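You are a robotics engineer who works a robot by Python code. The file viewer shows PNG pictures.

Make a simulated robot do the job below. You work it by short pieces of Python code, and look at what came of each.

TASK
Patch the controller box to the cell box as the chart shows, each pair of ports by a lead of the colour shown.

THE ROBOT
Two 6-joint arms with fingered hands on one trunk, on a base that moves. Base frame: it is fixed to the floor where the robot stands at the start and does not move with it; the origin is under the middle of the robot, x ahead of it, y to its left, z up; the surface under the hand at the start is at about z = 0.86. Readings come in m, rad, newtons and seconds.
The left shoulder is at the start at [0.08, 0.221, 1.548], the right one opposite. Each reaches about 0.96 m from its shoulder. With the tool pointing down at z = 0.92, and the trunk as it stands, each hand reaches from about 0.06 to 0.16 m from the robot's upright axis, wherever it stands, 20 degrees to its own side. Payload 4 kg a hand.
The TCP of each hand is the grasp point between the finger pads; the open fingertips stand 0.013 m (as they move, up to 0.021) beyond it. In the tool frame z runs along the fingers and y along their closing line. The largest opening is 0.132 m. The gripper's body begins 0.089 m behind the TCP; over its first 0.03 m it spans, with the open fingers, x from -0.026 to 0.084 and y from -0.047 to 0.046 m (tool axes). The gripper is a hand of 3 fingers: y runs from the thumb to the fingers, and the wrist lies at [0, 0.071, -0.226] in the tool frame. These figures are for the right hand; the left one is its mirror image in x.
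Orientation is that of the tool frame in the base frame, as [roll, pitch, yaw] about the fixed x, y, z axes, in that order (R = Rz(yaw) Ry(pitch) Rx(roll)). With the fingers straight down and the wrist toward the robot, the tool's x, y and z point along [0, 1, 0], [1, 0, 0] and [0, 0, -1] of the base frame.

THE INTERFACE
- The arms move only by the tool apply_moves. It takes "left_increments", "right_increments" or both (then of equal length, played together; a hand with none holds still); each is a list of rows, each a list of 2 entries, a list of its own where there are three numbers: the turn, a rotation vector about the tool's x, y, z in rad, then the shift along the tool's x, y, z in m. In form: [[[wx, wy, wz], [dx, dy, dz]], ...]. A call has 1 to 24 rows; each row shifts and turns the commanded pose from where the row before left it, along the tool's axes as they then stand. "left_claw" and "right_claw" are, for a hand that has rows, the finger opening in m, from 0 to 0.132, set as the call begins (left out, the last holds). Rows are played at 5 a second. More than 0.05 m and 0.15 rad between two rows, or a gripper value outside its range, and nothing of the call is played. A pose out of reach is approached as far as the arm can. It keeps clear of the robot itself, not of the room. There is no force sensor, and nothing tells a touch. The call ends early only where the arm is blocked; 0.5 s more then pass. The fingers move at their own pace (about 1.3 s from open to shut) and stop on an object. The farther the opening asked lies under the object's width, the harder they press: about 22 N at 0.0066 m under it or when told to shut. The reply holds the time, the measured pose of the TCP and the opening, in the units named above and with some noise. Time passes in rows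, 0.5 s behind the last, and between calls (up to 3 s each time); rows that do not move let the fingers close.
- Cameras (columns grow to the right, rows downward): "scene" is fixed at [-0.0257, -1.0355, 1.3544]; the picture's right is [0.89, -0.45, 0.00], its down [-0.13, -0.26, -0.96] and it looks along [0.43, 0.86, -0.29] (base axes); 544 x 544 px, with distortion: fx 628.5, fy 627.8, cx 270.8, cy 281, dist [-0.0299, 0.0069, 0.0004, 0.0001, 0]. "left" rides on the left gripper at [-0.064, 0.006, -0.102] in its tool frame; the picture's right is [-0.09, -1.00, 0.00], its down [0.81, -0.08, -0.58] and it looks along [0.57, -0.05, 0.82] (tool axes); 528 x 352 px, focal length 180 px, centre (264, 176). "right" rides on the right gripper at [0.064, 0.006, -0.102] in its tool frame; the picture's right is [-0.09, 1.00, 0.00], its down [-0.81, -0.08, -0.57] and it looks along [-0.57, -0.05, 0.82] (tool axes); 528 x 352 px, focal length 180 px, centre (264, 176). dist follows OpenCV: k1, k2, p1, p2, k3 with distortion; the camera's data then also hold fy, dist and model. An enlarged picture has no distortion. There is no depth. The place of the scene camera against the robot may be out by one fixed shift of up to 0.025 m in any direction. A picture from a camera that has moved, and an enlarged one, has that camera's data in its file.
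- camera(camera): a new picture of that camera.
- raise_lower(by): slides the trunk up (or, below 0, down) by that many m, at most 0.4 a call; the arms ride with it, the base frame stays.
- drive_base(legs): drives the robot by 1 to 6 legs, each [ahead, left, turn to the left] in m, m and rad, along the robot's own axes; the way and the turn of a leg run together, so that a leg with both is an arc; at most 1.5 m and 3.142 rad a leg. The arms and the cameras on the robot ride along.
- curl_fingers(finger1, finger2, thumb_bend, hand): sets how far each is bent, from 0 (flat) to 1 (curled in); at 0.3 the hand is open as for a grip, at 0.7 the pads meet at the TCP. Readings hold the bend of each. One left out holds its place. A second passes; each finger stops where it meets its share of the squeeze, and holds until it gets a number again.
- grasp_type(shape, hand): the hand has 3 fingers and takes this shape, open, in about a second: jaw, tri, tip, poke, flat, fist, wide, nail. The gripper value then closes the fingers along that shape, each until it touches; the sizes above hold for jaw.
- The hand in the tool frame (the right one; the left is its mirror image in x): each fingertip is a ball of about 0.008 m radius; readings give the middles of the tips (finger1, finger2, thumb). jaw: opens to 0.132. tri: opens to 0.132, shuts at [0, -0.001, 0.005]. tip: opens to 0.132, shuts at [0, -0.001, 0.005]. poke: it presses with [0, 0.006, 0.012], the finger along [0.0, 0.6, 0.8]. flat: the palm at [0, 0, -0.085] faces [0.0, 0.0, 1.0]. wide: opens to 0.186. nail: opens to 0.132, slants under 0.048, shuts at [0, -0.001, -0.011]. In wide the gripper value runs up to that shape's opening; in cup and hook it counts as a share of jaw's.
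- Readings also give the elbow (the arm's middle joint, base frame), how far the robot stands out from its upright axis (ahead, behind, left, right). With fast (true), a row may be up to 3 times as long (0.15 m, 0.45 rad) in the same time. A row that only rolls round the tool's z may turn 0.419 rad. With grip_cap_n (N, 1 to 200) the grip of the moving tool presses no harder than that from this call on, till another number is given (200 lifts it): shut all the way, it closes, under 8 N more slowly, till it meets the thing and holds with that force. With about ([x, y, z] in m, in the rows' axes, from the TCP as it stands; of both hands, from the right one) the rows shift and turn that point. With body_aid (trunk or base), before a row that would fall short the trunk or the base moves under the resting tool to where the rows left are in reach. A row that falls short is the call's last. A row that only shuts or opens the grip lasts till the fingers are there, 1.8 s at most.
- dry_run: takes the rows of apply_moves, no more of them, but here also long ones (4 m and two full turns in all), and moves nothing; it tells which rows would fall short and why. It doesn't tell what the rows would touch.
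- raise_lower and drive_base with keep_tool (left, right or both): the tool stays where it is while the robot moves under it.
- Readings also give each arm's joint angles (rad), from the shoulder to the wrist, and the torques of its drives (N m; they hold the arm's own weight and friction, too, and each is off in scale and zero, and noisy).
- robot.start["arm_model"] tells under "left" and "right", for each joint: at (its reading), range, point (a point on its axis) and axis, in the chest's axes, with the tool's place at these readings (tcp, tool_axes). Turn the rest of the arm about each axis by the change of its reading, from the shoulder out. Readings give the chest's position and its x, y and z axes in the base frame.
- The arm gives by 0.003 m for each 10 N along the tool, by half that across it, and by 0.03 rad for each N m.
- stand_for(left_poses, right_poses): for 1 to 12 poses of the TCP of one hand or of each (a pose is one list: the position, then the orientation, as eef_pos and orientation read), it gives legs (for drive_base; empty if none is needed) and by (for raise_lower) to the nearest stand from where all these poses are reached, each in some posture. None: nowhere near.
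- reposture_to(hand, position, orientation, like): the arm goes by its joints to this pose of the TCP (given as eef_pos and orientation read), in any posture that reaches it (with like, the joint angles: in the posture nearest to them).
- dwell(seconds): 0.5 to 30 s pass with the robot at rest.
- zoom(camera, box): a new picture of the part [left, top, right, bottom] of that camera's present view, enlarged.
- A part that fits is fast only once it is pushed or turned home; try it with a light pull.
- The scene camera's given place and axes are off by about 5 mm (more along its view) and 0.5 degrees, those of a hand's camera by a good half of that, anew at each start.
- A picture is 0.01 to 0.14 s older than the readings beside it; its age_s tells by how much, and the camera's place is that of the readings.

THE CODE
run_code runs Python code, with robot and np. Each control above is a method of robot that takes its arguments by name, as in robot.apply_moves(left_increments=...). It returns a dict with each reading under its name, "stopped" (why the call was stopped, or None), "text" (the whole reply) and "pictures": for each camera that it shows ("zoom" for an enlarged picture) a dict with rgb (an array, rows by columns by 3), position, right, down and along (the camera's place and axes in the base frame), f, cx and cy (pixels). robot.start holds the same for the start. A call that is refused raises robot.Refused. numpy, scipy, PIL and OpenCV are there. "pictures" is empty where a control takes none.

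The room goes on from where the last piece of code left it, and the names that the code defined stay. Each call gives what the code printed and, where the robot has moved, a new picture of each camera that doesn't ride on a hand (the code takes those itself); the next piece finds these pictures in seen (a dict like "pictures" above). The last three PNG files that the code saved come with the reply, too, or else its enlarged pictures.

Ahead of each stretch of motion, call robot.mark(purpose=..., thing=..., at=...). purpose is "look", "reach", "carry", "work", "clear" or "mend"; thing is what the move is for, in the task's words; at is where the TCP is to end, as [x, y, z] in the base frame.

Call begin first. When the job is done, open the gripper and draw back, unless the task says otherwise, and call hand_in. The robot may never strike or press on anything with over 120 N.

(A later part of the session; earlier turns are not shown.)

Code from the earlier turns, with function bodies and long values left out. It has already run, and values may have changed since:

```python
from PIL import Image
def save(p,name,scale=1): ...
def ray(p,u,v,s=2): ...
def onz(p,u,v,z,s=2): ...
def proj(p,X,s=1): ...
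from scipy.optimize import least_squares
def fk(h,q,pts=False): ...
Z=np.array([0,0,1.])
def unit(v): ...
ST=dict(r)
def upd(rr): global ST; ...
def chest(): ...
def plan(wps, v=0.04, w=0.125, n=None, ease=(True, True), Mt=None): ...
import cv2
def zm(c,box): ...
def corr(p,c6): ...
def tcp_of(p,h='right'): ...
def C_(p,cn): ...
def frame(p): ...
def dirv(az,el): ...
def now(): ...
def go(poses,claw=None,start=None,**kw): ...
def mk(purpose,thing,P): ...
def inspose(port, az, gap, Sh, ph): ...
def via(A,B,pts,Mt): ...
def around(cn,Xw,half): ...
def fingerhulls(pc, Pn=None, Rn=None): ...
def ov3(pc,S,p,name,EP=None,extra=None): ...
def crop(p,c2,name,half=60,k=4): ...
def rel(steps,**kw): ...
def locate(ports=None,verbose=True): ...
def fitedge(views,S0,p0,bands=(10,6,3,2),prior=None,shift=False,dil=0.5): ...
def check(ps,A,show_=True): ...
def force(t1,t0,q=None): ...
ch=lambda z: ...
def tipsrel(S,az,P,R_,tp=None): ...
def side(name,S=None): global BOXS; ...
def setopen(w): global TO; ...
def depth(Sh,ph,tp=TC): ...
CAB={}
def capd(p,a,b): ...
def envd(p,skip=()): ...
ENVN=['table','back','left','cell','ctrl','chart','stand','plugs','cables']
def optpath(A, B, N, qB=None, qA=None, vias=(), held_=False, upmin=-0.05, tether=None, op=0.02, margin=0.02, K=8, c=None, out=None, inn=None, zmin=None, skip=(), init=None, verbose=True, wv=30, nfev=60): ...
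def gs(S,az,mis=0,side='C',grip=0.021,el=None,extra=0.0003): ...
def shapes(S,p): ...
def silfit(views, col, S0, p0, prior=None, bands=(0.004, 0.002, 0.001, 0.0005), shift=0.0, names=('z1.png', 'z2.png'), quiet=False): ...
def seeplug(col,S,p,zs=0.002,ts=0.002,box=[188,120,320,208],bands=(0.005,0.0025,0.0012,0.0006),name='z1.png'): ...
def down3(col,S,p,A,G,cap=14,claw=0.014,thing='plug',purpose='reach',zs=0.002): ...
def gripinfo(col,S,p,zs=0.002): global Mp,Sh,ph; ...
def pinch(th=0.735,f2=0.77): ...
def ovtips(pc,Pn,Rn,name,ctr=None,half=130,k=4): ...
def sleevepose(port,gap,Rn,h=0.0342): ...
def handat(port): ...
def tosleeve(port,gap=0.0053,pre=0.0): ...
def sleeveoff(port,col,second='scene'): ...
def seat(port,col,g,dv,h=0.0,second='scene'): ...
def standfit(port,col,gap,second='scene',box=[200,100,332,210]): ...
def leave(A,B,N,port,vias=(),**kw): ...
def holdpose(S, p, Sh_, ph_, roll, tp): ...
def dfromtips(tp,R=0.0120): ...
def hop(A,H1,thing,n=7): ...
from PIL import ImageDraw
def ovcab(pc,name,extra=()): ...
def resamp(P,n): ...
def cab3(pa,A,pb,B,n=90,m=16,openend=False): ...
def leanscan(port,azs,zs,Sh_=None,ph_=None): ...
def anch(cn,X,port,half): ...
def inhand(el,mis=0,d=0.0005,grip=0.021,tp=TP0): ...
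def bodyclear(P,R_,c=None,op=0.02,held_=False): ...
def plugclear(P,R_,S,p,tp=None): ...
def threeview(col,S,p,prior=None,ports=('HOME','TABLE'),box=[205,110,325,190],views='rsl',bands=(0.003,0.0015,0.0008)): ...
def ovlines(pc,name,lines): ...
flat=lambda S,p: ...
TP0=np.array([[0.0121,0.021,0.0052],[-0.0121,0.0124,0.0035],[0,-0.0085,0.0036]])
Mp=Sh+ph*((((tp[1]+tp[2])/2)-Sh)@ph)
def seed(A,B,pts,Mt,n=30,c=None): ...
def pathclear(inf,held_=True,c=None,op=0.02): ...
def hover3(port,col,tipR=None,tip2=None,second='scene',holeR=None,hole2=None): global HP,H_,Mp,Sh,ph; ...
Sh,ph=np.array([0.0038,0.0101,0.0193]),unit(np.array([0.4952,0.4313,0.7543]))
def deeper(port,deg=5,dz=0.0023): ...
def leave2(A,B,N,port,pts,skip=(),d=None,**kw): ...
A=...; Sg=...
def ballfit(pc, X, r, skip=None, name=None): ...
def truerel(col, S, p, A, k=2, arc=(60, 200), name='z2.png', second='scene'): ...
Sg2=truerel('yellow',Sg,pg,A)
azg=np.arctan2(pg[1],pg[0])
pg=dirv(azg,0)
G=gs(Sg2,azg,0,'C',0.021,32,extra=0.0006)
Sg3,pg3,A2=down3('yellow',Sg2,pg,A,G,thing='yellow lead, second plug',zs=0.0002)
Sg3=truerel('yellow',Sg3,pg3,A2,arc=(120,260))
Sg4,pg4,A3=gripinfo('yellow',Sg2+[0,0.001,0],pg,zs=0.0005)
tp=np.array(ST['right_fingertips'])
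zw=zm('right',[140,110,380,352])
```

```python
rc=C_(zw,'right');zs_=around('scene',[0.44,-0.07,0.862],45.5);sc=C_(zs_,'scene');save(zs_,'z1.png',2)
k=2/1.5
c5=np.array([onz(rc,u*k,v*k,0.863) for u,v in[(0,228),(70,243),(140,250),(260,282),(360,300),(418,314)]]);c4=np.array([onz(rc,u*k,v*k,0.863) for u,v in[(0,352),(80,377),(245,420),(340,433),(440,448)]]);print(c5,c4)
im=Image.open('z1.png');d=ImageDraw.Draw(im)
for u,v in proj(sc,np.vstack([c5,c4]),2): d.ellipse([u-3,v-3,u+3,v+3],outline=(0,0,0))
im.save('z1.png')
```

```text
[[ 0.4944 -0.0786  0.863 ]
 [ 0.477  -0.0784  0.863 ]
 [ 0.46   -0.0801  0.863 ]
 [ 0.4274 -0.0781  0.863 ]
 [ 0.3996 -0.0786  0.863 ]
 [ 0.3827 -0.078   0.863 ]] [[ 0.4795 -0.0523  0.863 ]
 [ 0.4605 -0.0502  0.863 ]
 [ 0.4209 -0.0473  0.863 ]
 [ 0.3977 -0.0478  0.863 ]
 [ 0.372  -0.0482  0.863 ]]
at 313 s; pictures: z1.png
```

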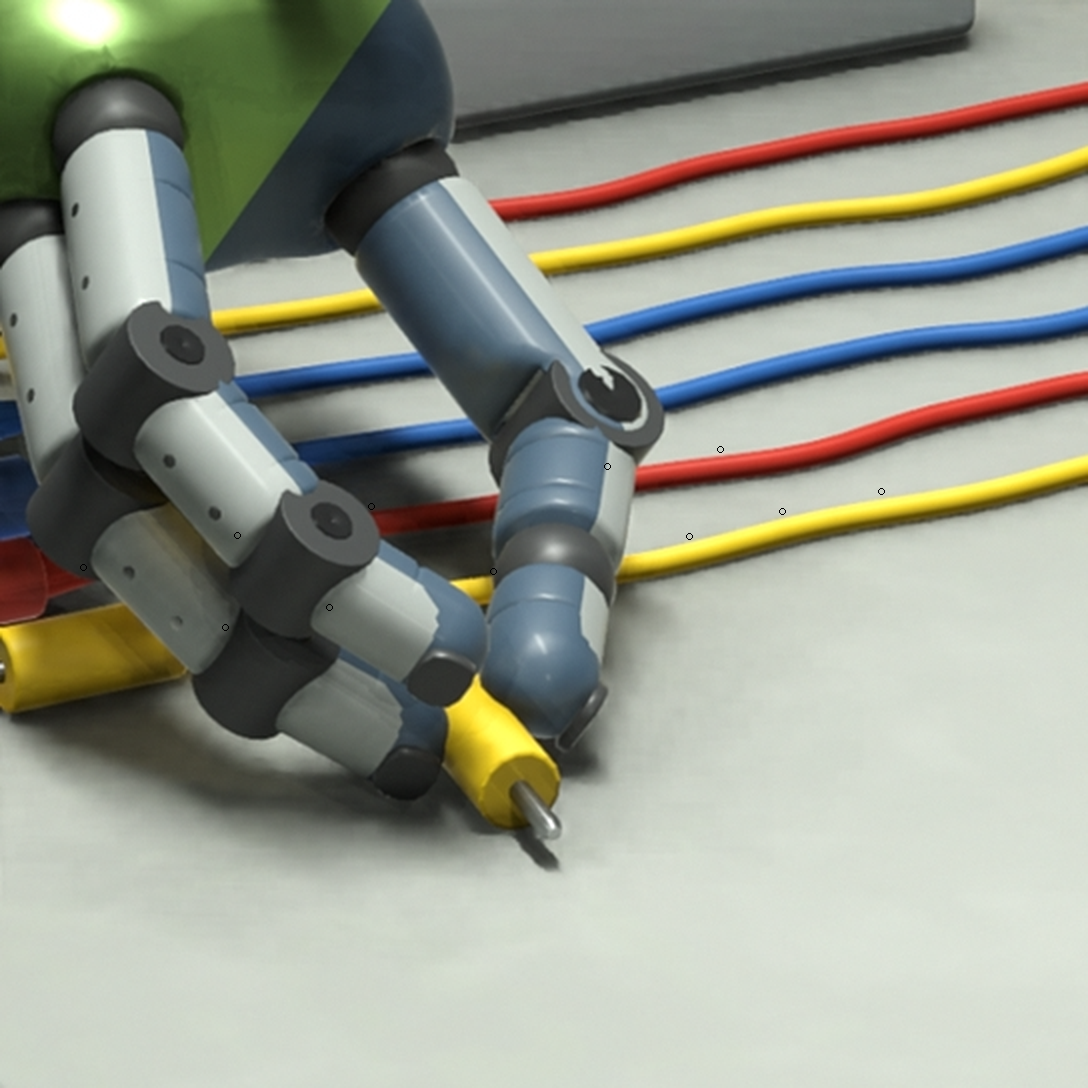

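```python
A=A3;pt=dirv(np.radians(-91),0);z0=(A[0]+A[1]@Sh)[2];St=np.array([0.437,-0.0825,z0+0.0040]);print(z0)
c_=A[1]@(tp[2]-tp[1]);roll0=np.degrees(np.arcsin(c_[2]/np.linalg.norm(c_)));print('roll now %.1f'%roll0)
H1=holdpose(St,pt,Sh,ph,roll0,tp);print(bodyclear(*H1,held_=True));M0,M1=A[0]+A[1]@Mp,H1[0]+H1[1]@Mp
ps=plan(via(A,H1,[(M0*0.93+M1*0.07+[0,0,0.006],0.05),((M0+M1)/2+[0,0,0.009],0.5),(M0*0.03+M1*0.97+[0,0,0.006],1)],Mp),Mt=Mp,n=9);print(np.round([p+R_@Mp for p,R_ in ps],4))
mk('carry','yellow lead, prop the plug on two cables for a deeper grip',H1[0]);t0=ST['right_joint torques'];go(ps,start=A);tp=np.array(ST['right_fingertips']);print(tp.tolist(),'tip distance %.1f'%(np.linalg.norm(tp[1]-tp[2])*1e3),force(ST['right_joint torques'],t0))
S5,p5_,A=seeplug('yellow',St,pt,zs=0.001,ts=0.05,box=[178,110,338,217]);zA=side('z2.png',St+[0,0.01,0.006])
```

```text
0.866857383196864
roll now 9.9
([-0.53, -0.16, 0.0, 2.0, -0.87, -1.39, 2.85], 0.16, {'table': 4, 'cell': 21, 'plugs': 34, 'cables': 1})
[[ 0.3992 -0.1288  0.8703]
 [ 0.403  -0.1223  0.8745]
 [ 0.4089 -0.1122  0.8767]
 [ 0.4149 -0.1019  0.8777]
 [ 0.4209 -0.0916  0.8778]
 [ 0.4269 -0.0813  0.8777]
 [ 0.4328 -0.071   0.8773]
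 [ 0.4368 -0.0642  0.8749]
 [ 0.4373 -0.0633  0.8709]]
t 315.7 err [-0.9569 -2.5711 -0.3297] mm [-0.0007  0.0004  0.0023] w 0.0157 cz 1.3353
[[0.0116, 0.021, 0.0051], [-0.0112, 0.0132, 0.0042], [0.0004, -0.0071, 0.0026]] tip distance 23.4 [1.0862 0.5718 3.1018]
S [ 0.4369 -0.0825  0.8719] az -85.1 tilt -0.1 misfit [0.104] shift [] bleed [0.2]
at 316 s; pictures: scene, z1.png, z2.png
```

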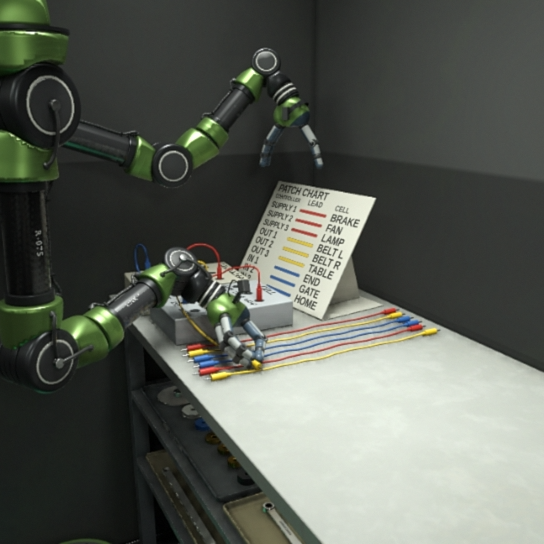

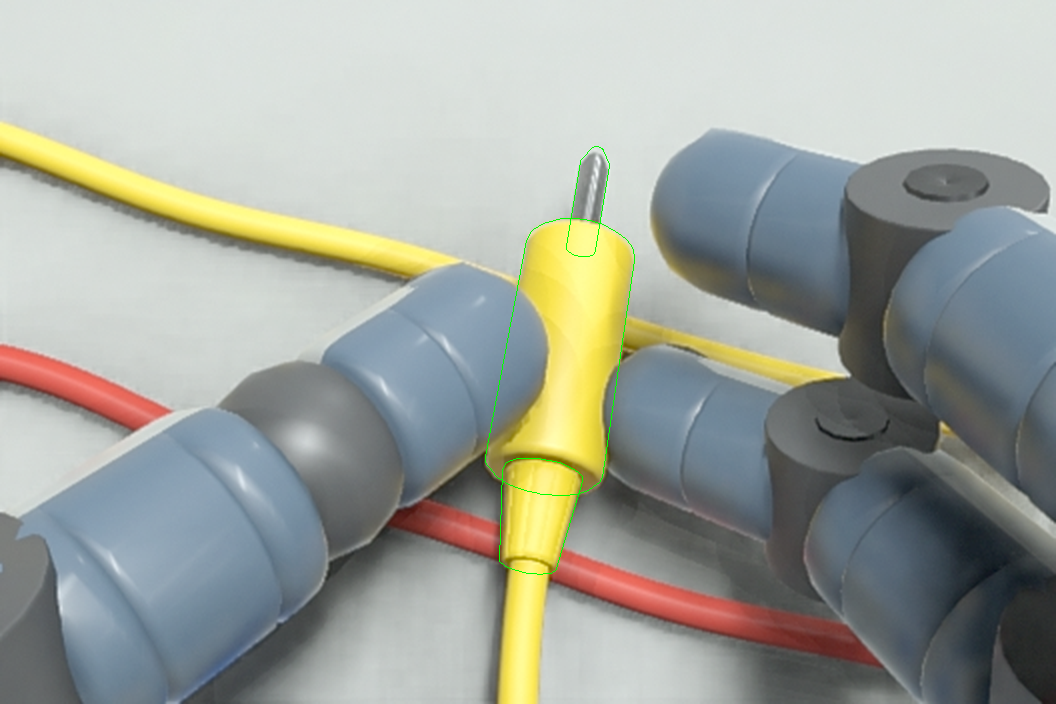

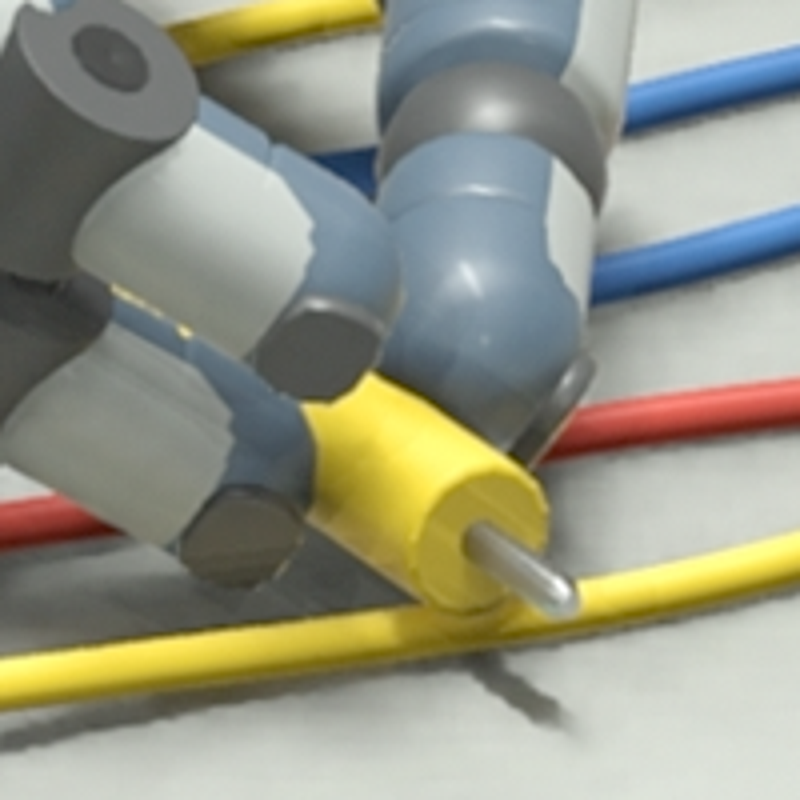

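```python
mk('reach','yellow lead, second plug (deeper grip)',H1[0]-[0,0,0.0052]);t0=ST['right_joint torques']
rel([[0,0.0005,-0.001],[0,0.0007,-0.0027],[0,0.0003,-0.0015]],right_claw=0.017);print(force(ST['right_joint torques'],t0),ST['right_gripper_width'])
S6,p6,A=seeplug('yellow',S5-[0,0,0.0007],dirv(np.radians(-86),np.radians(4)),zs=0.0007,ts=0.03,box=[178,110,338,217]);zA=side('z2.png');print(np.round(depth(A[1].T@(S6-A[0]),A[1].T@p6,TP0),1),tipsrel(S6,np.arctan2(p6[1],p6[0]),*A,tp=ST['right_fingertips']).tolist())
```

```text
t 316.7 None moved [ 0.6558  1.3471 -4.6278] asked [ 0.   1.5 -5.2] [[0.0121, 0.0174, 0.0047], [-0.0122, 0.0161, 0.0042], [0.0002, -0.0106, 0.0016]] [0.64, 0.66, 0.68] [0.73, 4.57, -1.31, 6.46, -0.2, 0.41, 0.3]
[-1.2546  2.3028 -1.3686] 0.0142
S [ 0.4381 -0.0827  0.8693] az -82.3 tilt 5.3 misfit [0.223] shift [] bleed [0.9]
[ 1.6 20.8 36.7] [[8.6, -8.1, 18.1], [21.4, -13.9, -1.8], [21.3, 15.3, 2.9]]
at 317 s; pictures: scene, z1.png, z2.png
```

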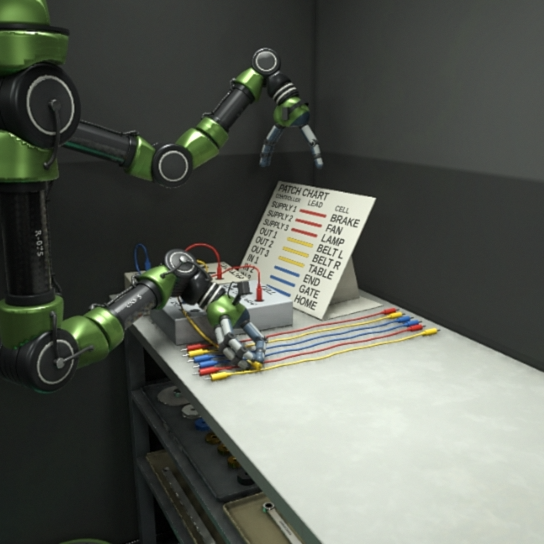

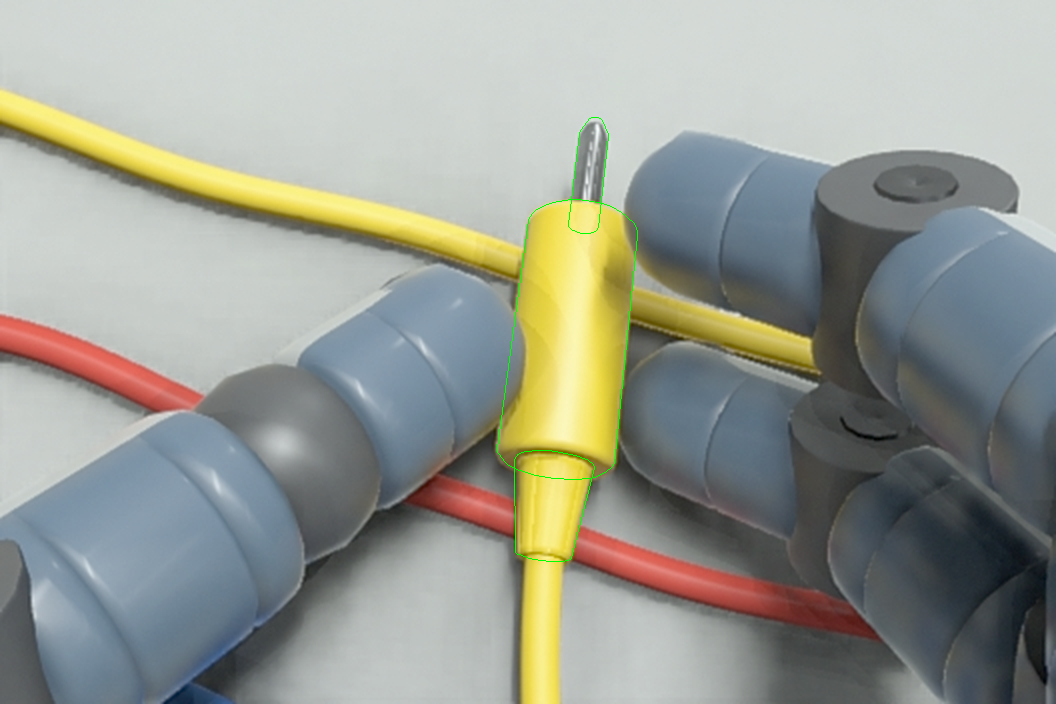

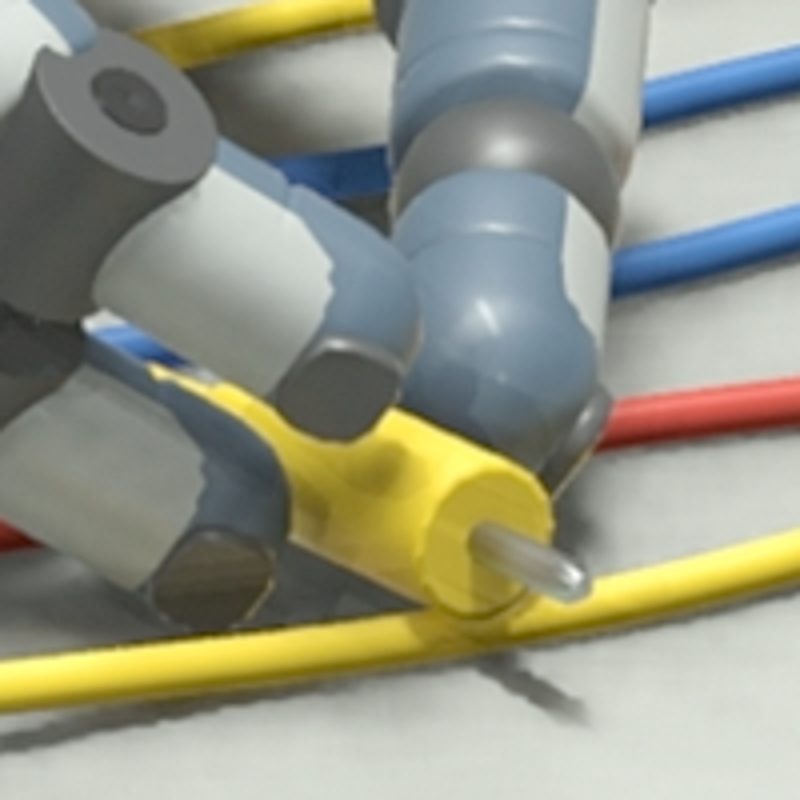

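```python
pinch(th=0.72);tp=np.array(ST['right_fingertips'])
S7,p7,A=seeplug('yellow',S6+[0,0,0.001],p6,zs=0.002,ts=0.03,box=[188,120,320,208]);zA=side('z2.png');Sh,ph=A[1].T@(S7-A[0]),A[1].T@p7;Mp=Sh+ph*((((tp[1]+tp[2])/2)-Sh)@ph)
print(tp.tolist(),'tip distance %.1f'%(np.linalg.norm(tp[1]-tp[2])*1e3),np.round(depth(Sh,ph,tp),1),'axial %.1f'%((tp[2]-tp[1])@ph*1e3),'finger 1 over shoulder %.1f'%((Sh-tp[0])@ph*1e3-8.4))
```

```text
t 318.1 [0.62, 0.67, 0.69]
S [ 0.4364 -0.0826  0.8693] az -84.7 tilt 10.2 misfit [0.201] shift [] bleed [1.1]
[[0.0119, 0.0213, 0.0047], [-0.012, 0.0134, 0.0039], [0.0001, -0.0071, 0.0029]] tip distance 23.8 [ 3.8 20.2 41.7] axial 2.2 finger 1 over shoulder -4.4
at 318 s; pictures: scene, z1.png, z2.png
```

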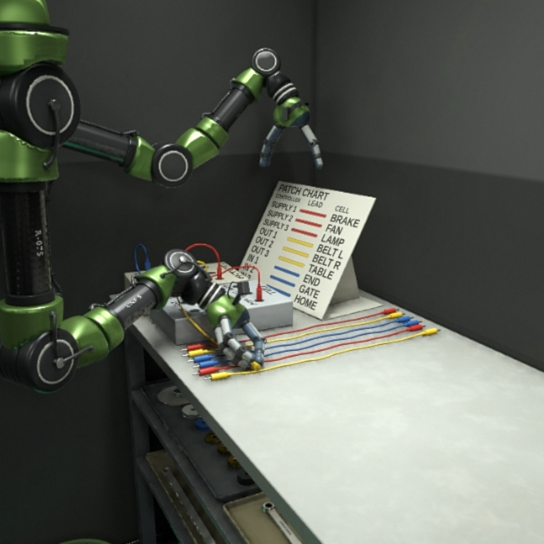

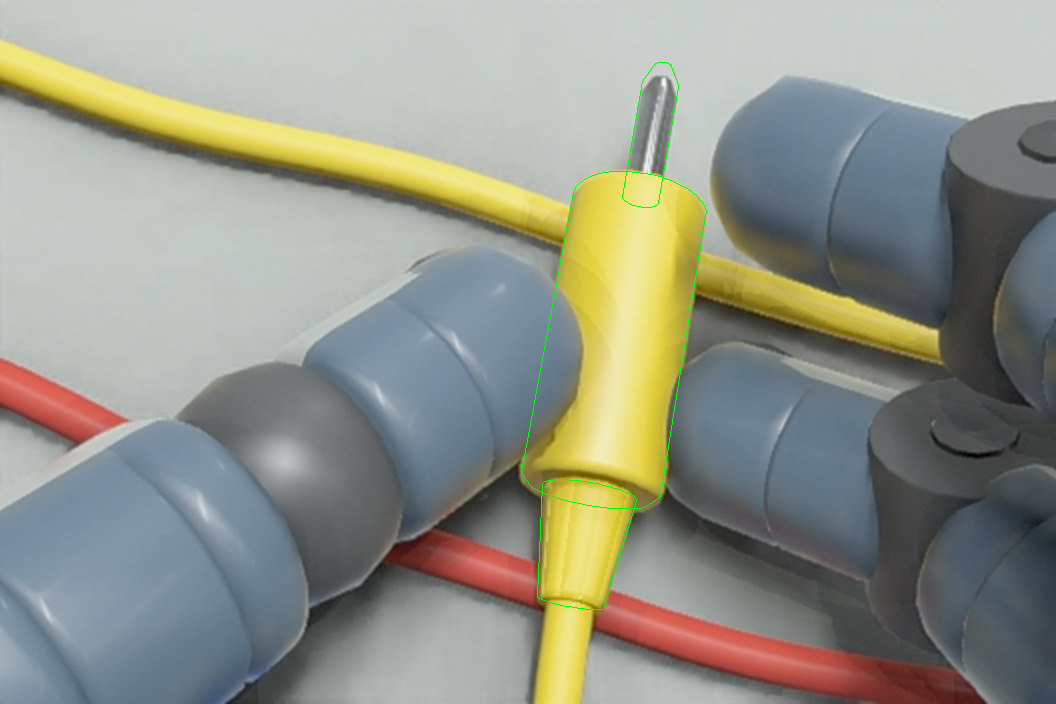

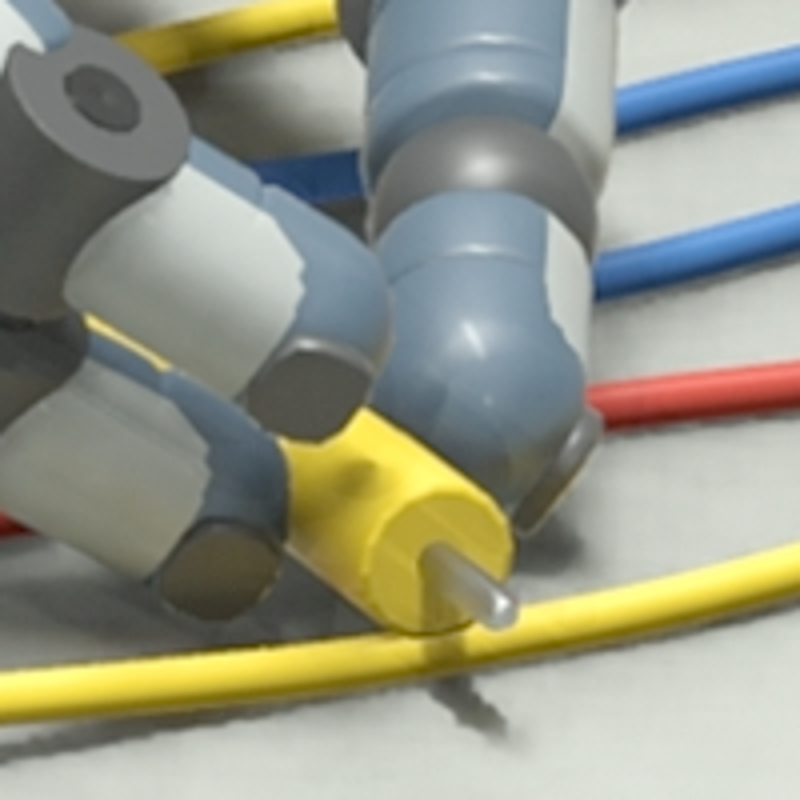

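```python
def grip2(col,S,p,arc,k=2,second='scene',tips=None,thumb=None,box=[188,120,320,208]):
    # held or straddled plug from the hand camera and a second view that is tied to the hand by one fingertip
    global Sh,ph,Mp
    z_=zm('right',box);rc=C_(z_,'right');Pn,Rn=tcp_of(z_);sc=C_(around(second,S,45.5 if second=='scene' else 44),second);tp=np.array(ST['right_fingertips']);X=Pn+Rn@tp[k]
    if thumb is None: c,R_,s_=ballfit(sc,X,0.0092 if k==2 else 0.0077,arc)
    else: c=np.array(thumb);R_=0.0092*2*sc['f']/((X-sc['position'])@sc['along'])
    o,d_=ray(sc,*c);e=(X-o)-d_*((X-o)@d_);sc=dict(sc,position=sc['position']+e);print('tie',e*1e3,c)
    S2,p2,EP,er,sh,pp=fitedge([(rc,fingerhulls(rc,Pn,Rn),1),(sc,fingerhulls(sc,Pn,Rn),1)],S,p,bands=(20,12,8,5,3,2))
    ov3(pp[0],S2,p2,'z1.png',EP[0]);ov3(pp[1],S2,p2,'z2.png',EP[1]);im=Image.open('z2.png');ImageDraw.Draw(im).ellipse([c[0]-R_,c[1]-R_,c[0]+R_,c[1]+R_],outline=(255,0,255));cc=proj(sc,S2-p2*0.015,2);im.crop((int(cc[0]-220),int(cc[1]-240),int(cc[0]+220),int(cc[1]+160))).resize((880,800),Image.BICUBIC).save('z2.png')
    Sh,ph=Rn.T@(S2-Pn),Rn.T@p2;Mp=Sh+ph*((((tp[1]+tp[2])/2)-Sh)@ph);print(S2,p2,'fit %.2f'%er,sh,'d,grip,angle',np.round(depth(Sh,ph,tp),1),'axial %.1f'%((tp[2]-tp[1])@ph*1e3));return S2,p2,(Pn,Rn)
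S8,p8,A=grip2('yellow',S7+[-0.001,0,0.0005],dirv(np.radians(-88),np.radians(4)),(150,330))
```

```text
tie [-2.1219  0.8082 -0.4333] [566.837  460.0436]
[ 0.4334 -0.0848  0.8666] [-0.0468 -0.9948  0.0909] fit 0.42 [-0.0019 -0.0011 -0.0164 -0.0014 -0.     -0.0295] d,grip,angle [ 4.9 22.7 37.8] axial -1.5
at 318 s; pictures: z1.png, z2.png
```

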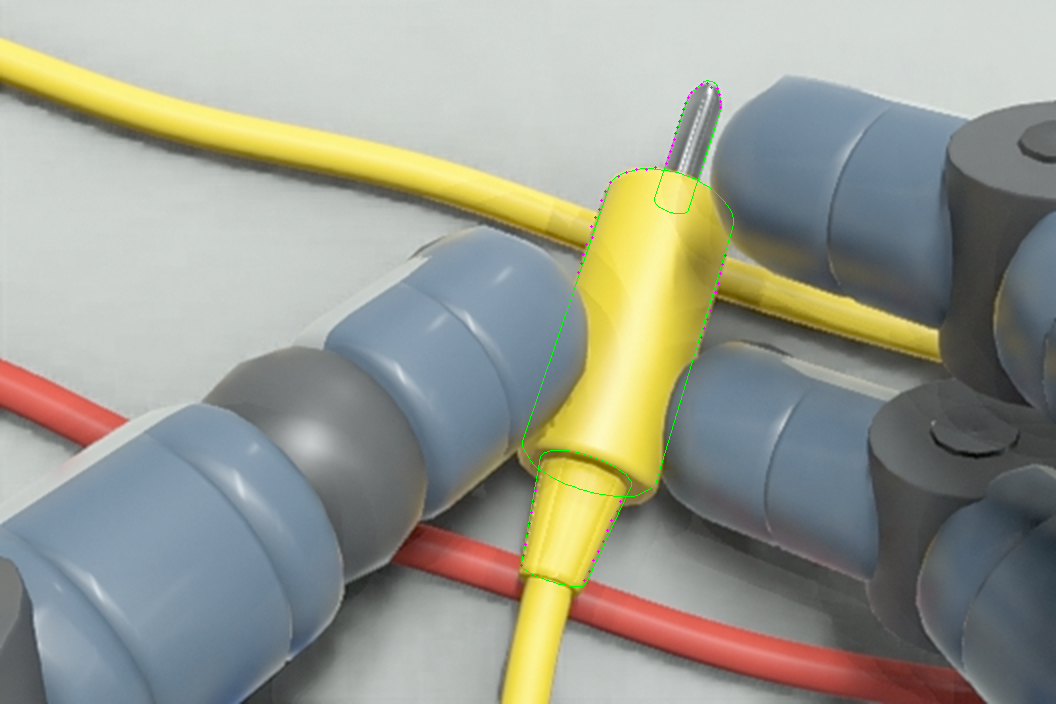

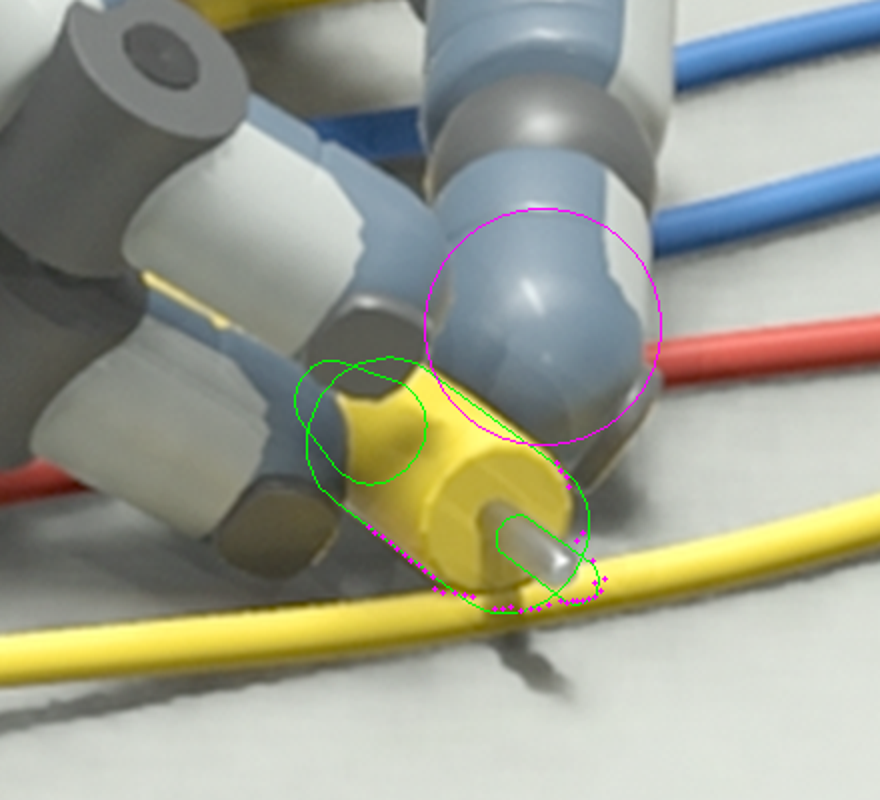

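```python
z_=zm('right',[215,122,305,182]);rc=C_(z_,'right');Pn,Rn=tcp_of(z_);zs_=around('scene',S8+[0,0.012,0.004],45.5);sc=C_(zs_,'scene');o_=crop(zs_,(544,544),'z2.png',160,3);print(o_)
zz=zm('right',[205,118,325,198]);save(zz,'z1.png',2);rc=C_(zz,'right')
im=Image.open('z1.png');d=ImageDraw.Draw(im)
for t_,r_ in zip(tp,(0.0077,0.0077,0.0092)):
    X=Pn+Rn@t_;u,v=proj(rc,X,2);R_=r_*2*rc['f']/((X-rc['position'])@rc['along']);d.ellipse([u-R_,v-R_,u+R_,v+R_],outline=(255,0,255))
im.save('z1.png')
```

```text
(384, 384)
at 318 s; pictures: z2.png, z1.png
```

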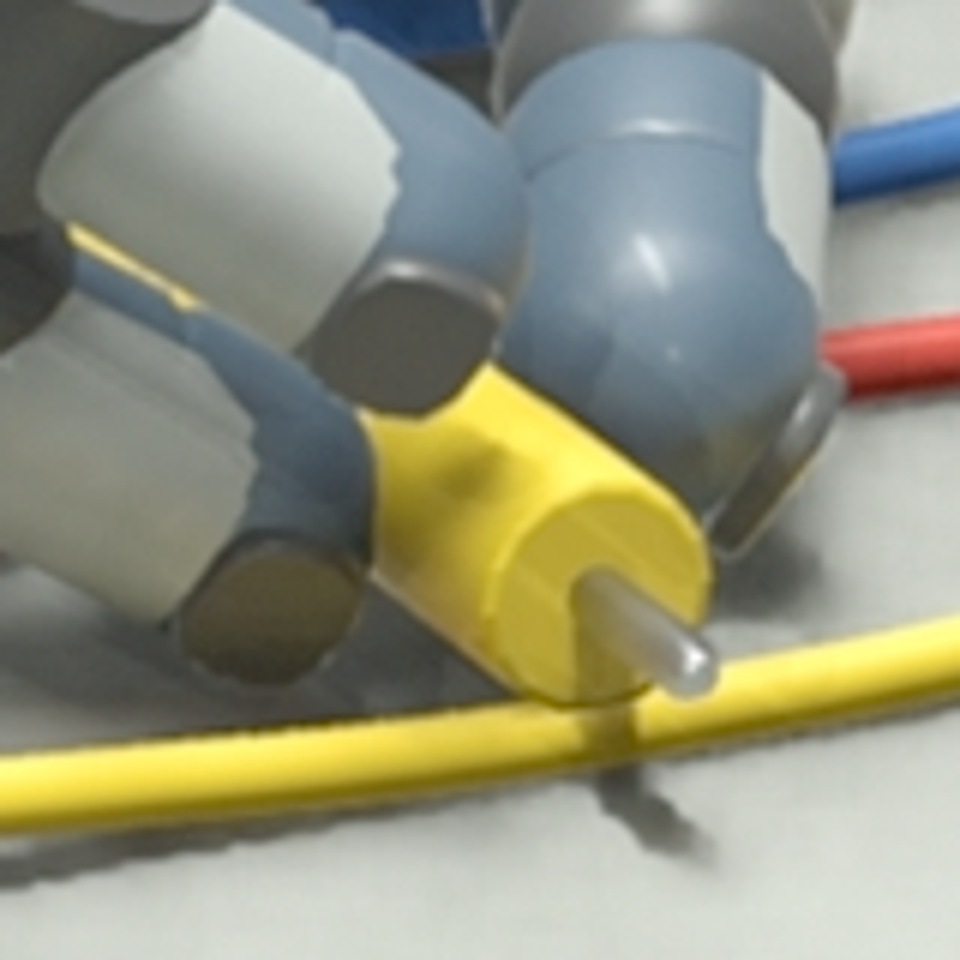

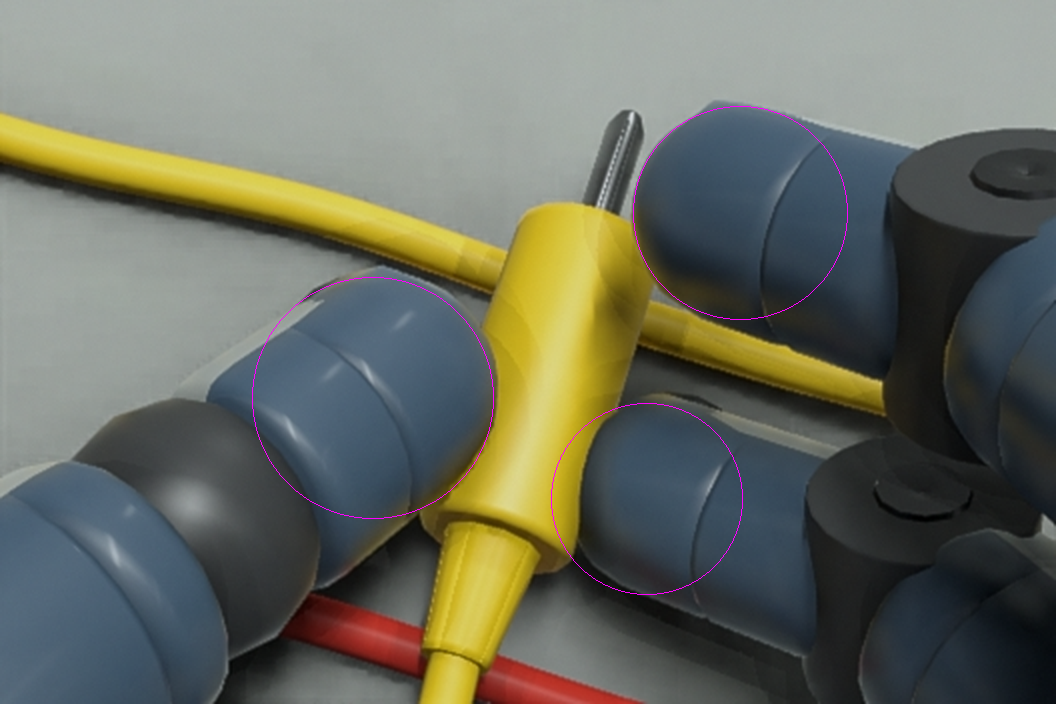

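```python
def ptsfit(obs,S0,p0):
    # obs: (camera, place along the plug ahead of the shoulder, pixel in the doubled picture)
    a,b=frame(p0);g=lambda x:(x[:3],unit(p0+a*x[3]+b*x[4]));R_=[(ray(c,*uv),s) for c,s,uv in obs]
    s_=least_squares(lambda x:np.concatenate([np.cross(g(x)[0]+g(x)[1]*s-o,d_) for (o,d_),s in R_])*1e3,np.r_[S0,0,0],x_scale=[1e-3]*3+[.05]*2);print('rms %.2f'%np.sqrt(np.mean(s_.fun**2)));return g(s_.x)
def tie(sc,X,uv):
    o,d_=ray(sc,*uv);e=(X-o)-d_*((X-o)@d_);print('tie',e*1e3);return dict(sc,position=sc['position']+e)
f3=lambda u,v:(384+u/3,384+v/3);tp2=tp.copy();tp2[2]=[0.0003,-0.0068,0.0036]
sc2=tie(sc,Pn+Rn@tp2[2],f3(641,345))
S9,p9=ptsfit([(sc2,0,f3(600,597)),(sc2,0.0124,f3(692,668)),(rc,0.0141,(631,110)),(rc,-0.038,(456,658))],S8,p8);Sh,ph=Rn.T@(S9-Pn),Rn.T@p9;print(S9,p9,np.round(depth(Sh,ph,tp2),1),(tp2[2]-tp2[1])@ph*1e3);ov3(rc,S9,p9,'z1.png')
```

```text
tie [-0.3304  0.6435  1.0118]
rms 0.18
[ 0.434  -0.0831  0.869 ] [-0.0398 -0.996   0.08  ] [ 2.2 20.9 37.1] -0.627331306464476
at 318 s; pictures: z1.png
```

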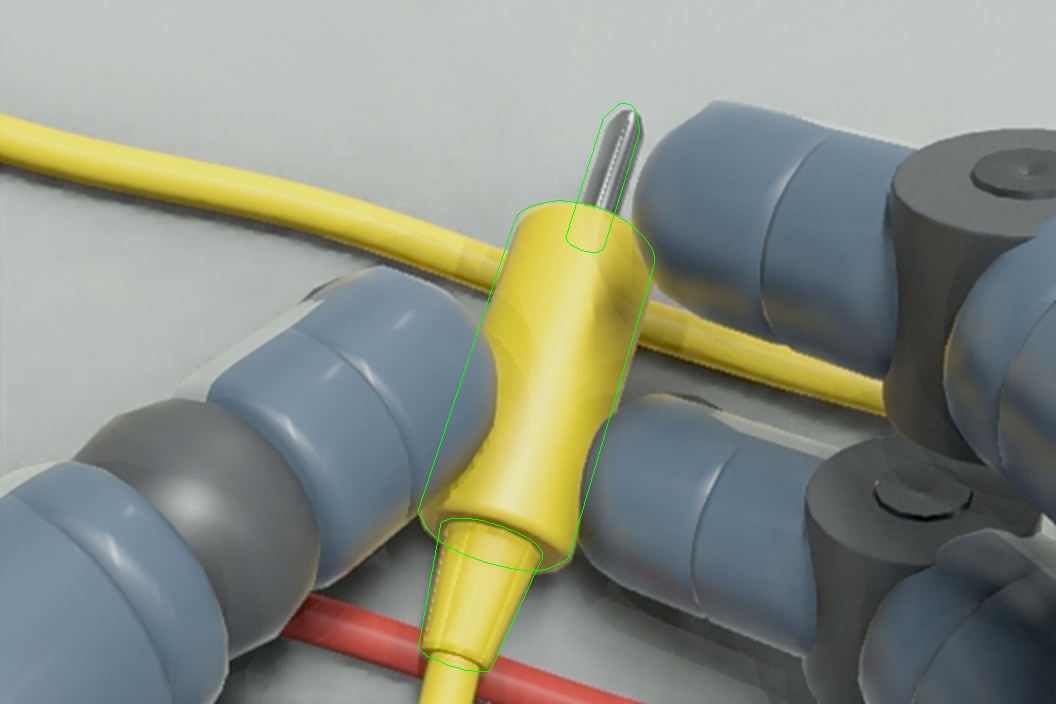

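```python
Mp=Sh+ph*((((tp2[1]+tp2[2])/2)-Sh)@ph)
pL_,RL_,PL_,AL_=fk('left',np.array(ST['left_joint angles']),True);print(np.round(PL_,3),pL_,ST['left_eef_pos'],ST['chest position'])
LARM=np.array([PL_[1],PL_[3],PL_[5],pL_])-[0,0,ST['chest position'][2]];print(LARM)
```

```text
[[ 0.074  0.221  0.104]
 [ 0.074  0.221  0.   ]
 [ 0.174  0.224 -0.051]
 [ 0.425  0.23  -0.138]
 [ 0.528  0.233 -0.085]
 [ 0.688  0.237  0.084]
 [ 0.715  0.201  0.03 ]] [ 0.7313  0.1797 -0.1415] [0.7387, 0.3506, 1.1901] [0.0035, 0.1689, 1.3353]
[[ 0.0742  0.2214 -1.335 ]
 [ 0.4247  0.2304 -1.4731]
 [ 0.6879  0.2374 -1.2516]
 [ 0.7313  0.1797 -1.4768]]
at 318 s; pictures: none, as the robot has not moved
```

```python
LARM=np.array([PL_[1],PL_[3],PL_[5],pL_]);envd0=envd;LT=[None]
def envd(p,skip=()):
    c=chest();o=np.array([c[0],c[1],LT[0] or c[2]]);L=LARM+o
    return np.concatenate([envd0(p,skip),np.min([capd(p,L[i],L[i+1])-r_ for i,r_ in enumerate((0.068,0.062,0.06))],0)[...,None]],-1)
ENVN.append('larm')
CAB.pop('yel6',None)
def carryplan(port,lz,zT,N,pts,off=(0,0,0),gap=0.016,inn=(-Z,0.025),**kw):
    A=now();dz=zT-ST['chest position'][2];A1=(A[0]+[0,0,dz],A[1]);c=ch(zT);LT[0]=zT
    B=inspose(port,lz,gap,Sh,ph);B=(B[0]+off,B[1]);print(bodyclear(*B,c=c,held_=True))
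    Q0=seed(A1,B,pts,Mp,c=c);ps,inf=optpath(A1,B,N,c=c,held_=True,init=Q0,inn=inn,**dict(dict(upmin=-0.05,margin=0.025),**kw))
    print(np.round([p+R_@Mp for p,R_ in ps][::2],3).tolist());print(np.round(inf['sw'][0,::2,1],2).tolist());pathclear(inf,c=c);print(np.round(inf['Q'][::6],2));LT[0]=None;return A1,B,ps,inf,dz
V=[[0.44,0.10,1.07],[0.455,0.28,1.11]]
A1,B,ps,inf,dz=carryplan('OUT 1',-35,1.47,30,[(V[0],0.4),(V[1],0.8),([0.465,0.44,1.04],1)],vias=V,wv=15)
```

```text
([-0.63, 0.63, 0.0, 0.85, 1.16, -1.13, 2.26], 0.74, {'left': 28, 'ctrl': 15, 'cables': 10})
{'cost': 0.46, 'pen': {'len': 0.12, 'rot': 0.1, 'q': 0.07, 'acc': 0.09, 'qacc': 0.08}, 'clear': {'left': 0.026, 'ctrl': 0.033, 'cables': 0.025, 'larm': 0.029}, 'wmax': 0.107, 'vmax': 0.033, 'upmin': -0.052, 'end': [0.12, -0.052]}
[[0.435, -0.061, 1.004], [0.433, -0.051, 1.016], [0.432, -0.036, 1.029], [0.431, -0.013, 1.042], [0.433, 0.021, 1.056], [0.436, 0.068, 1.068], [0.441, 0.124, 1.08], [0.446, 0.186, 1.094], [0.451, 0.249, 1.104], [0.455, 0.309, 1.1], [0.458, 0.363, 1.083], [0.461, 0.408, 1.056], [0.463, 0.438, 1.028], [0.465, 0.453, 1.001], [0.465, 0.456, 0.975]]
[-0.0, -0.01, -0.02, -0.03, -0.04, -0.05, -0.05, -0.05, -0.05, -0.05, -0.04, -0.04, -0.04, -0.05, -0.05]
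left [99, 99, 99, 99, 99, 99, 99, 99, 99, 99, 99, 99, 99, 99, 99, 99, 99, 99, 99, 99, 99, 99, 90, 70, 53, 41, 33, 28, 26, 27, 28]
ctrl [99, 99, 99, 99, 99, 99, 99, 99, 99, 99, 99, 99, 99, 99, 99, 99, 99, 99, 99, 99, 99, 99, 99, 99, 90, 75, 62, 48, 33, 21, 15]
cables [99, 99, 99, 99, 99, 99, 99, 99, 99, 99, 99, 99, 99, 99, 99, 99, 99, 99, 99, 90, 66, 46, 37, 42, 43, 38, 37, 38, 25, 14, 10]
larm [99, 99, 99, 99, 99, 99, 99, 99, 99, 99, 99, 99, 99, 99, 99, 99, 86, 64, 47, 36, 31, 29, 31, 40, 48, 61, 76, 93, 99, 99, 99]
[[-0.53 -0.17  0.    1.99 -0.87 -1.38  2.86]
 [-0.44 -0.03  0.    2.14 -0.49 -1.67  2.68]
 [-0.49  0.12  0.    2.19  0.01 -1.84  2.56]
 [-0.6   0.34  0.    1.96  0.51 -1.69  2.51]
 [-0.66  0.54  0.    1.34  0.89 -1.36  2.35]
 [-0.63  0.63  0.    0.85  1.16 -1.13  2.26]]
at 318 s; pictures: 1318_zoom.png
```

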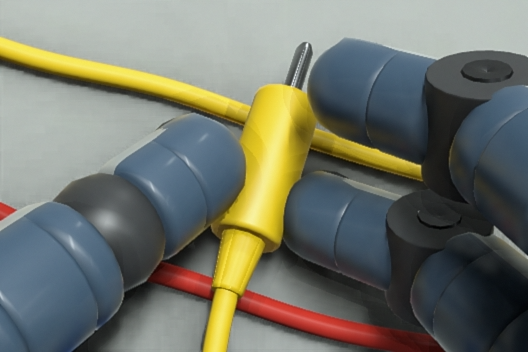

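```python
mk('carry','yellow lead, second plug to OUT 1',B[0]);r=upd(robot.raise_lower(by=dz));print(r['stopped'],r['chest position'],r['right_fingertips'])
A=now();print((A[0]-A1[0])*1e3);e=A[0]-A1[0];n=len(ps);ps=[(p+e*(1-(i+1)/n),R_) for i,(p,R_) in enumerate(ps)]
if np.linalg.norm(np.diff(r['right_fingertips'][1:],axis=0))>0.021 and check(ps,A):
    go(ps[:17],start=A);print(ST['right_fingertips']);save(zm('right',[188,120,320,208]),'z1.png',2)
    zS=around('scene',[0.45,0.25,1.0],110);pS=C_(zS,'scene');ovcab(pS,'z2.png');zL=around('left',[0.44,0.27,0.98],130);pL=C_(zL,'left');ovcab(pL,'z3.png')
```

```text
None [0.0043, 0.17, 1.4699] [[0.0119, 0.0213, 0.0047], [-0.0112, 0.0118, 0.0032], [-0.0002, -0.0103, 0.0033]]
[ 0.0608 -0.154  -0.8275]
right 30 rows; far: [] min margin 0.16 max step 0.12 end q [-0.63  0.63  0.    0.86  1.15 -1.13  2.27]
right clear {'table': (0.086, 29, 0), 'back': (0.294, 29, 10), 'left': (0.031, 27, 2), 'cell': (0.127, 0, 6), 'ctrl': (0.026, 29, 0), 'chart': (0.142, 29, 8)}
every row is in reach
t 324.9 err [-0.8021  0.4677  2.0862] mm [-0.0024  0.0016 -0.0051] w 0.0139 cz 1.4699
[[0.0119, 0.0213, 0.0047], [-0.0122, 0.0056, -0.0005], [-0.0001, -0.0045, 0.0024]]
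at 326 s; pictures: scene, z1.png, z2.png, z3.png
```

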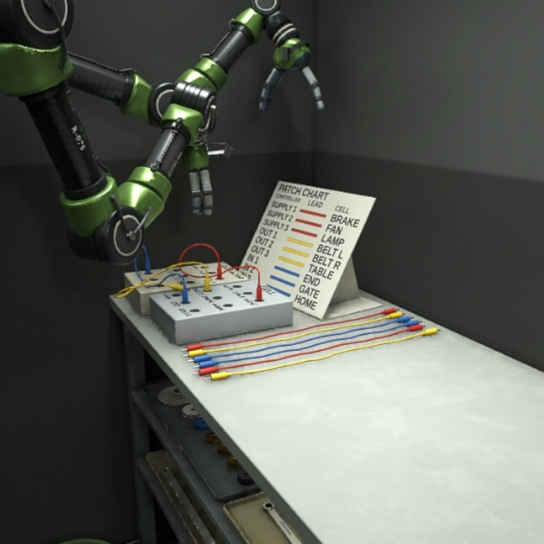

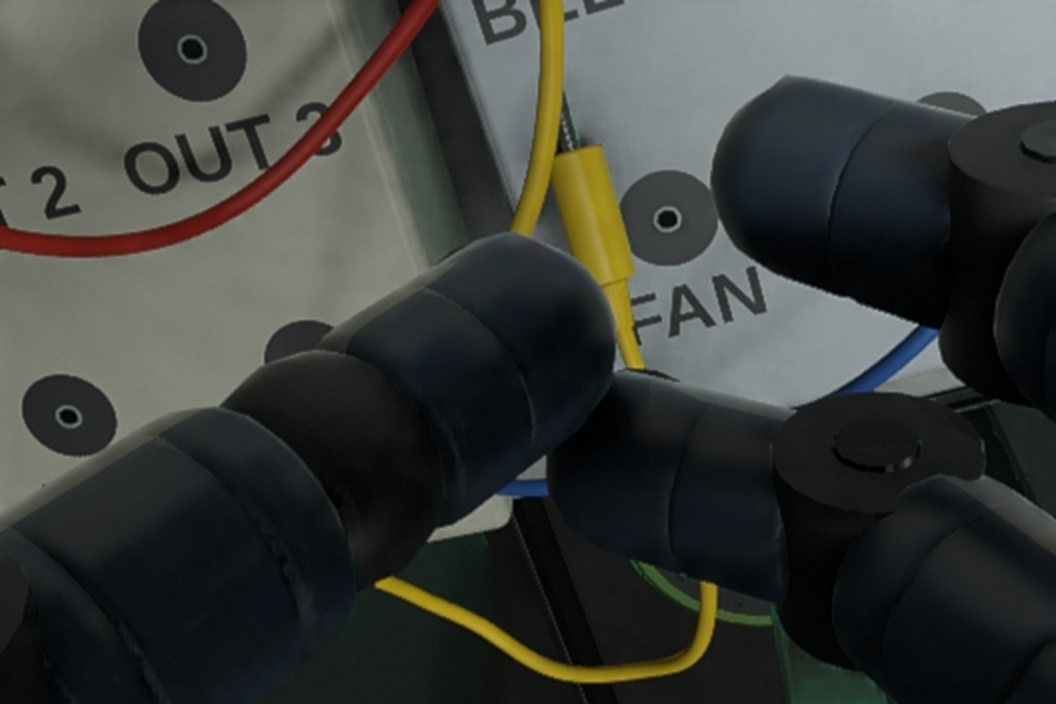

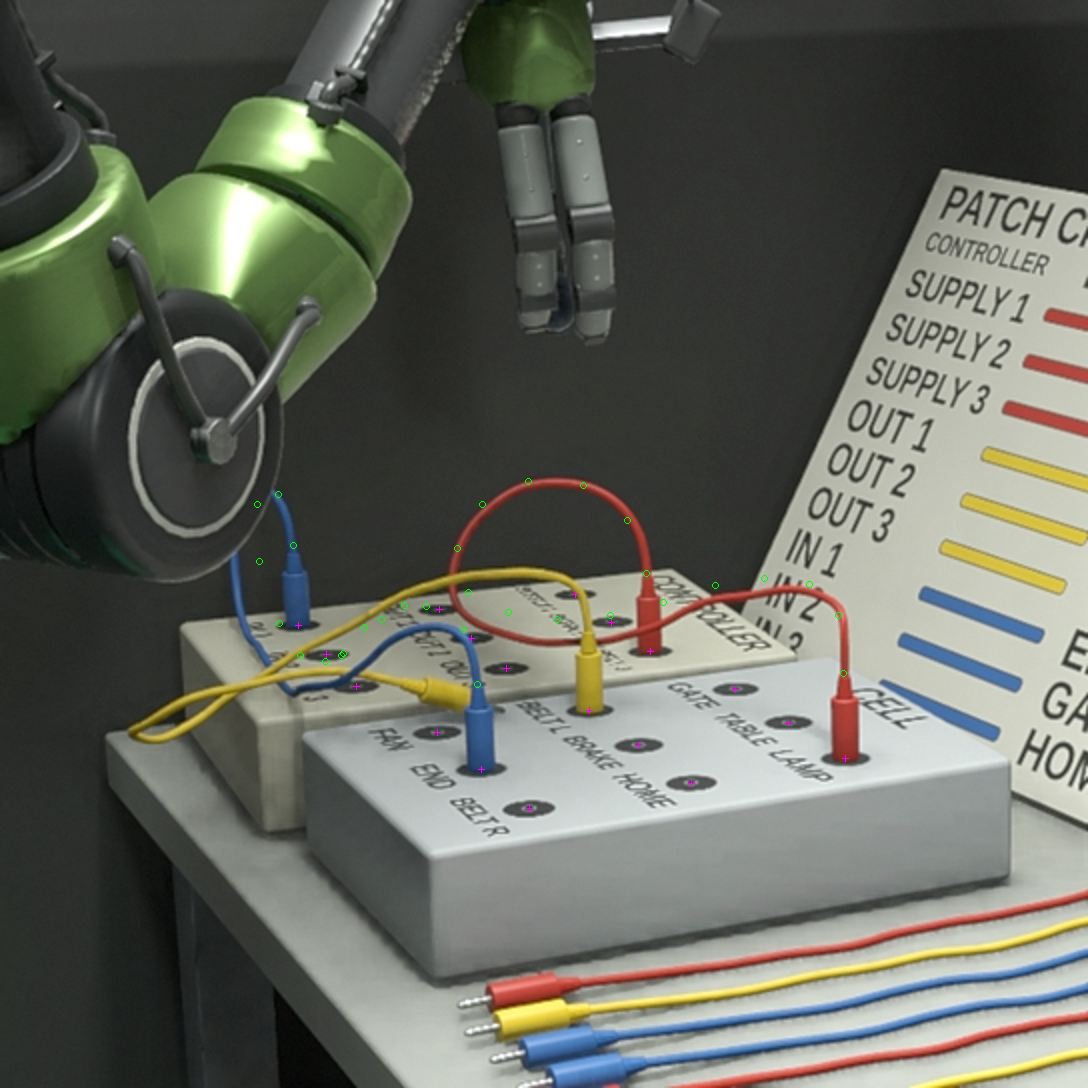

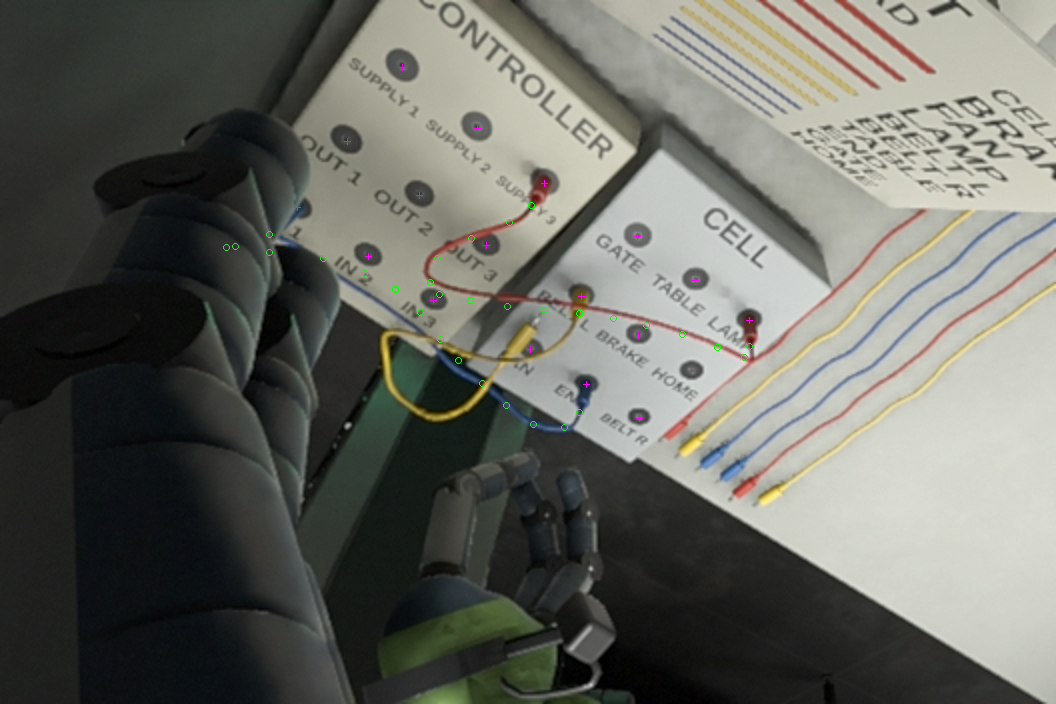

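```python
c6,zw=locate();save(zw,'z3.png',2);rw=corr(C_(zw,'right'),c6)
X=np.array([0.37,0.28,0.94]);sc=anch('scene',X,'FAN',62);lc=anch('left',X,'BRAKE',62);ovcab(sc,'z1.png');ovcab(lc,'z2.png')
```

```text
ports [] [0. 0. 0. 0. 0. 0.] res 0.0
scene ring 1.0
left ring 1.0
at 326 s; pictures: z3.png, z1.png, z2.png
```

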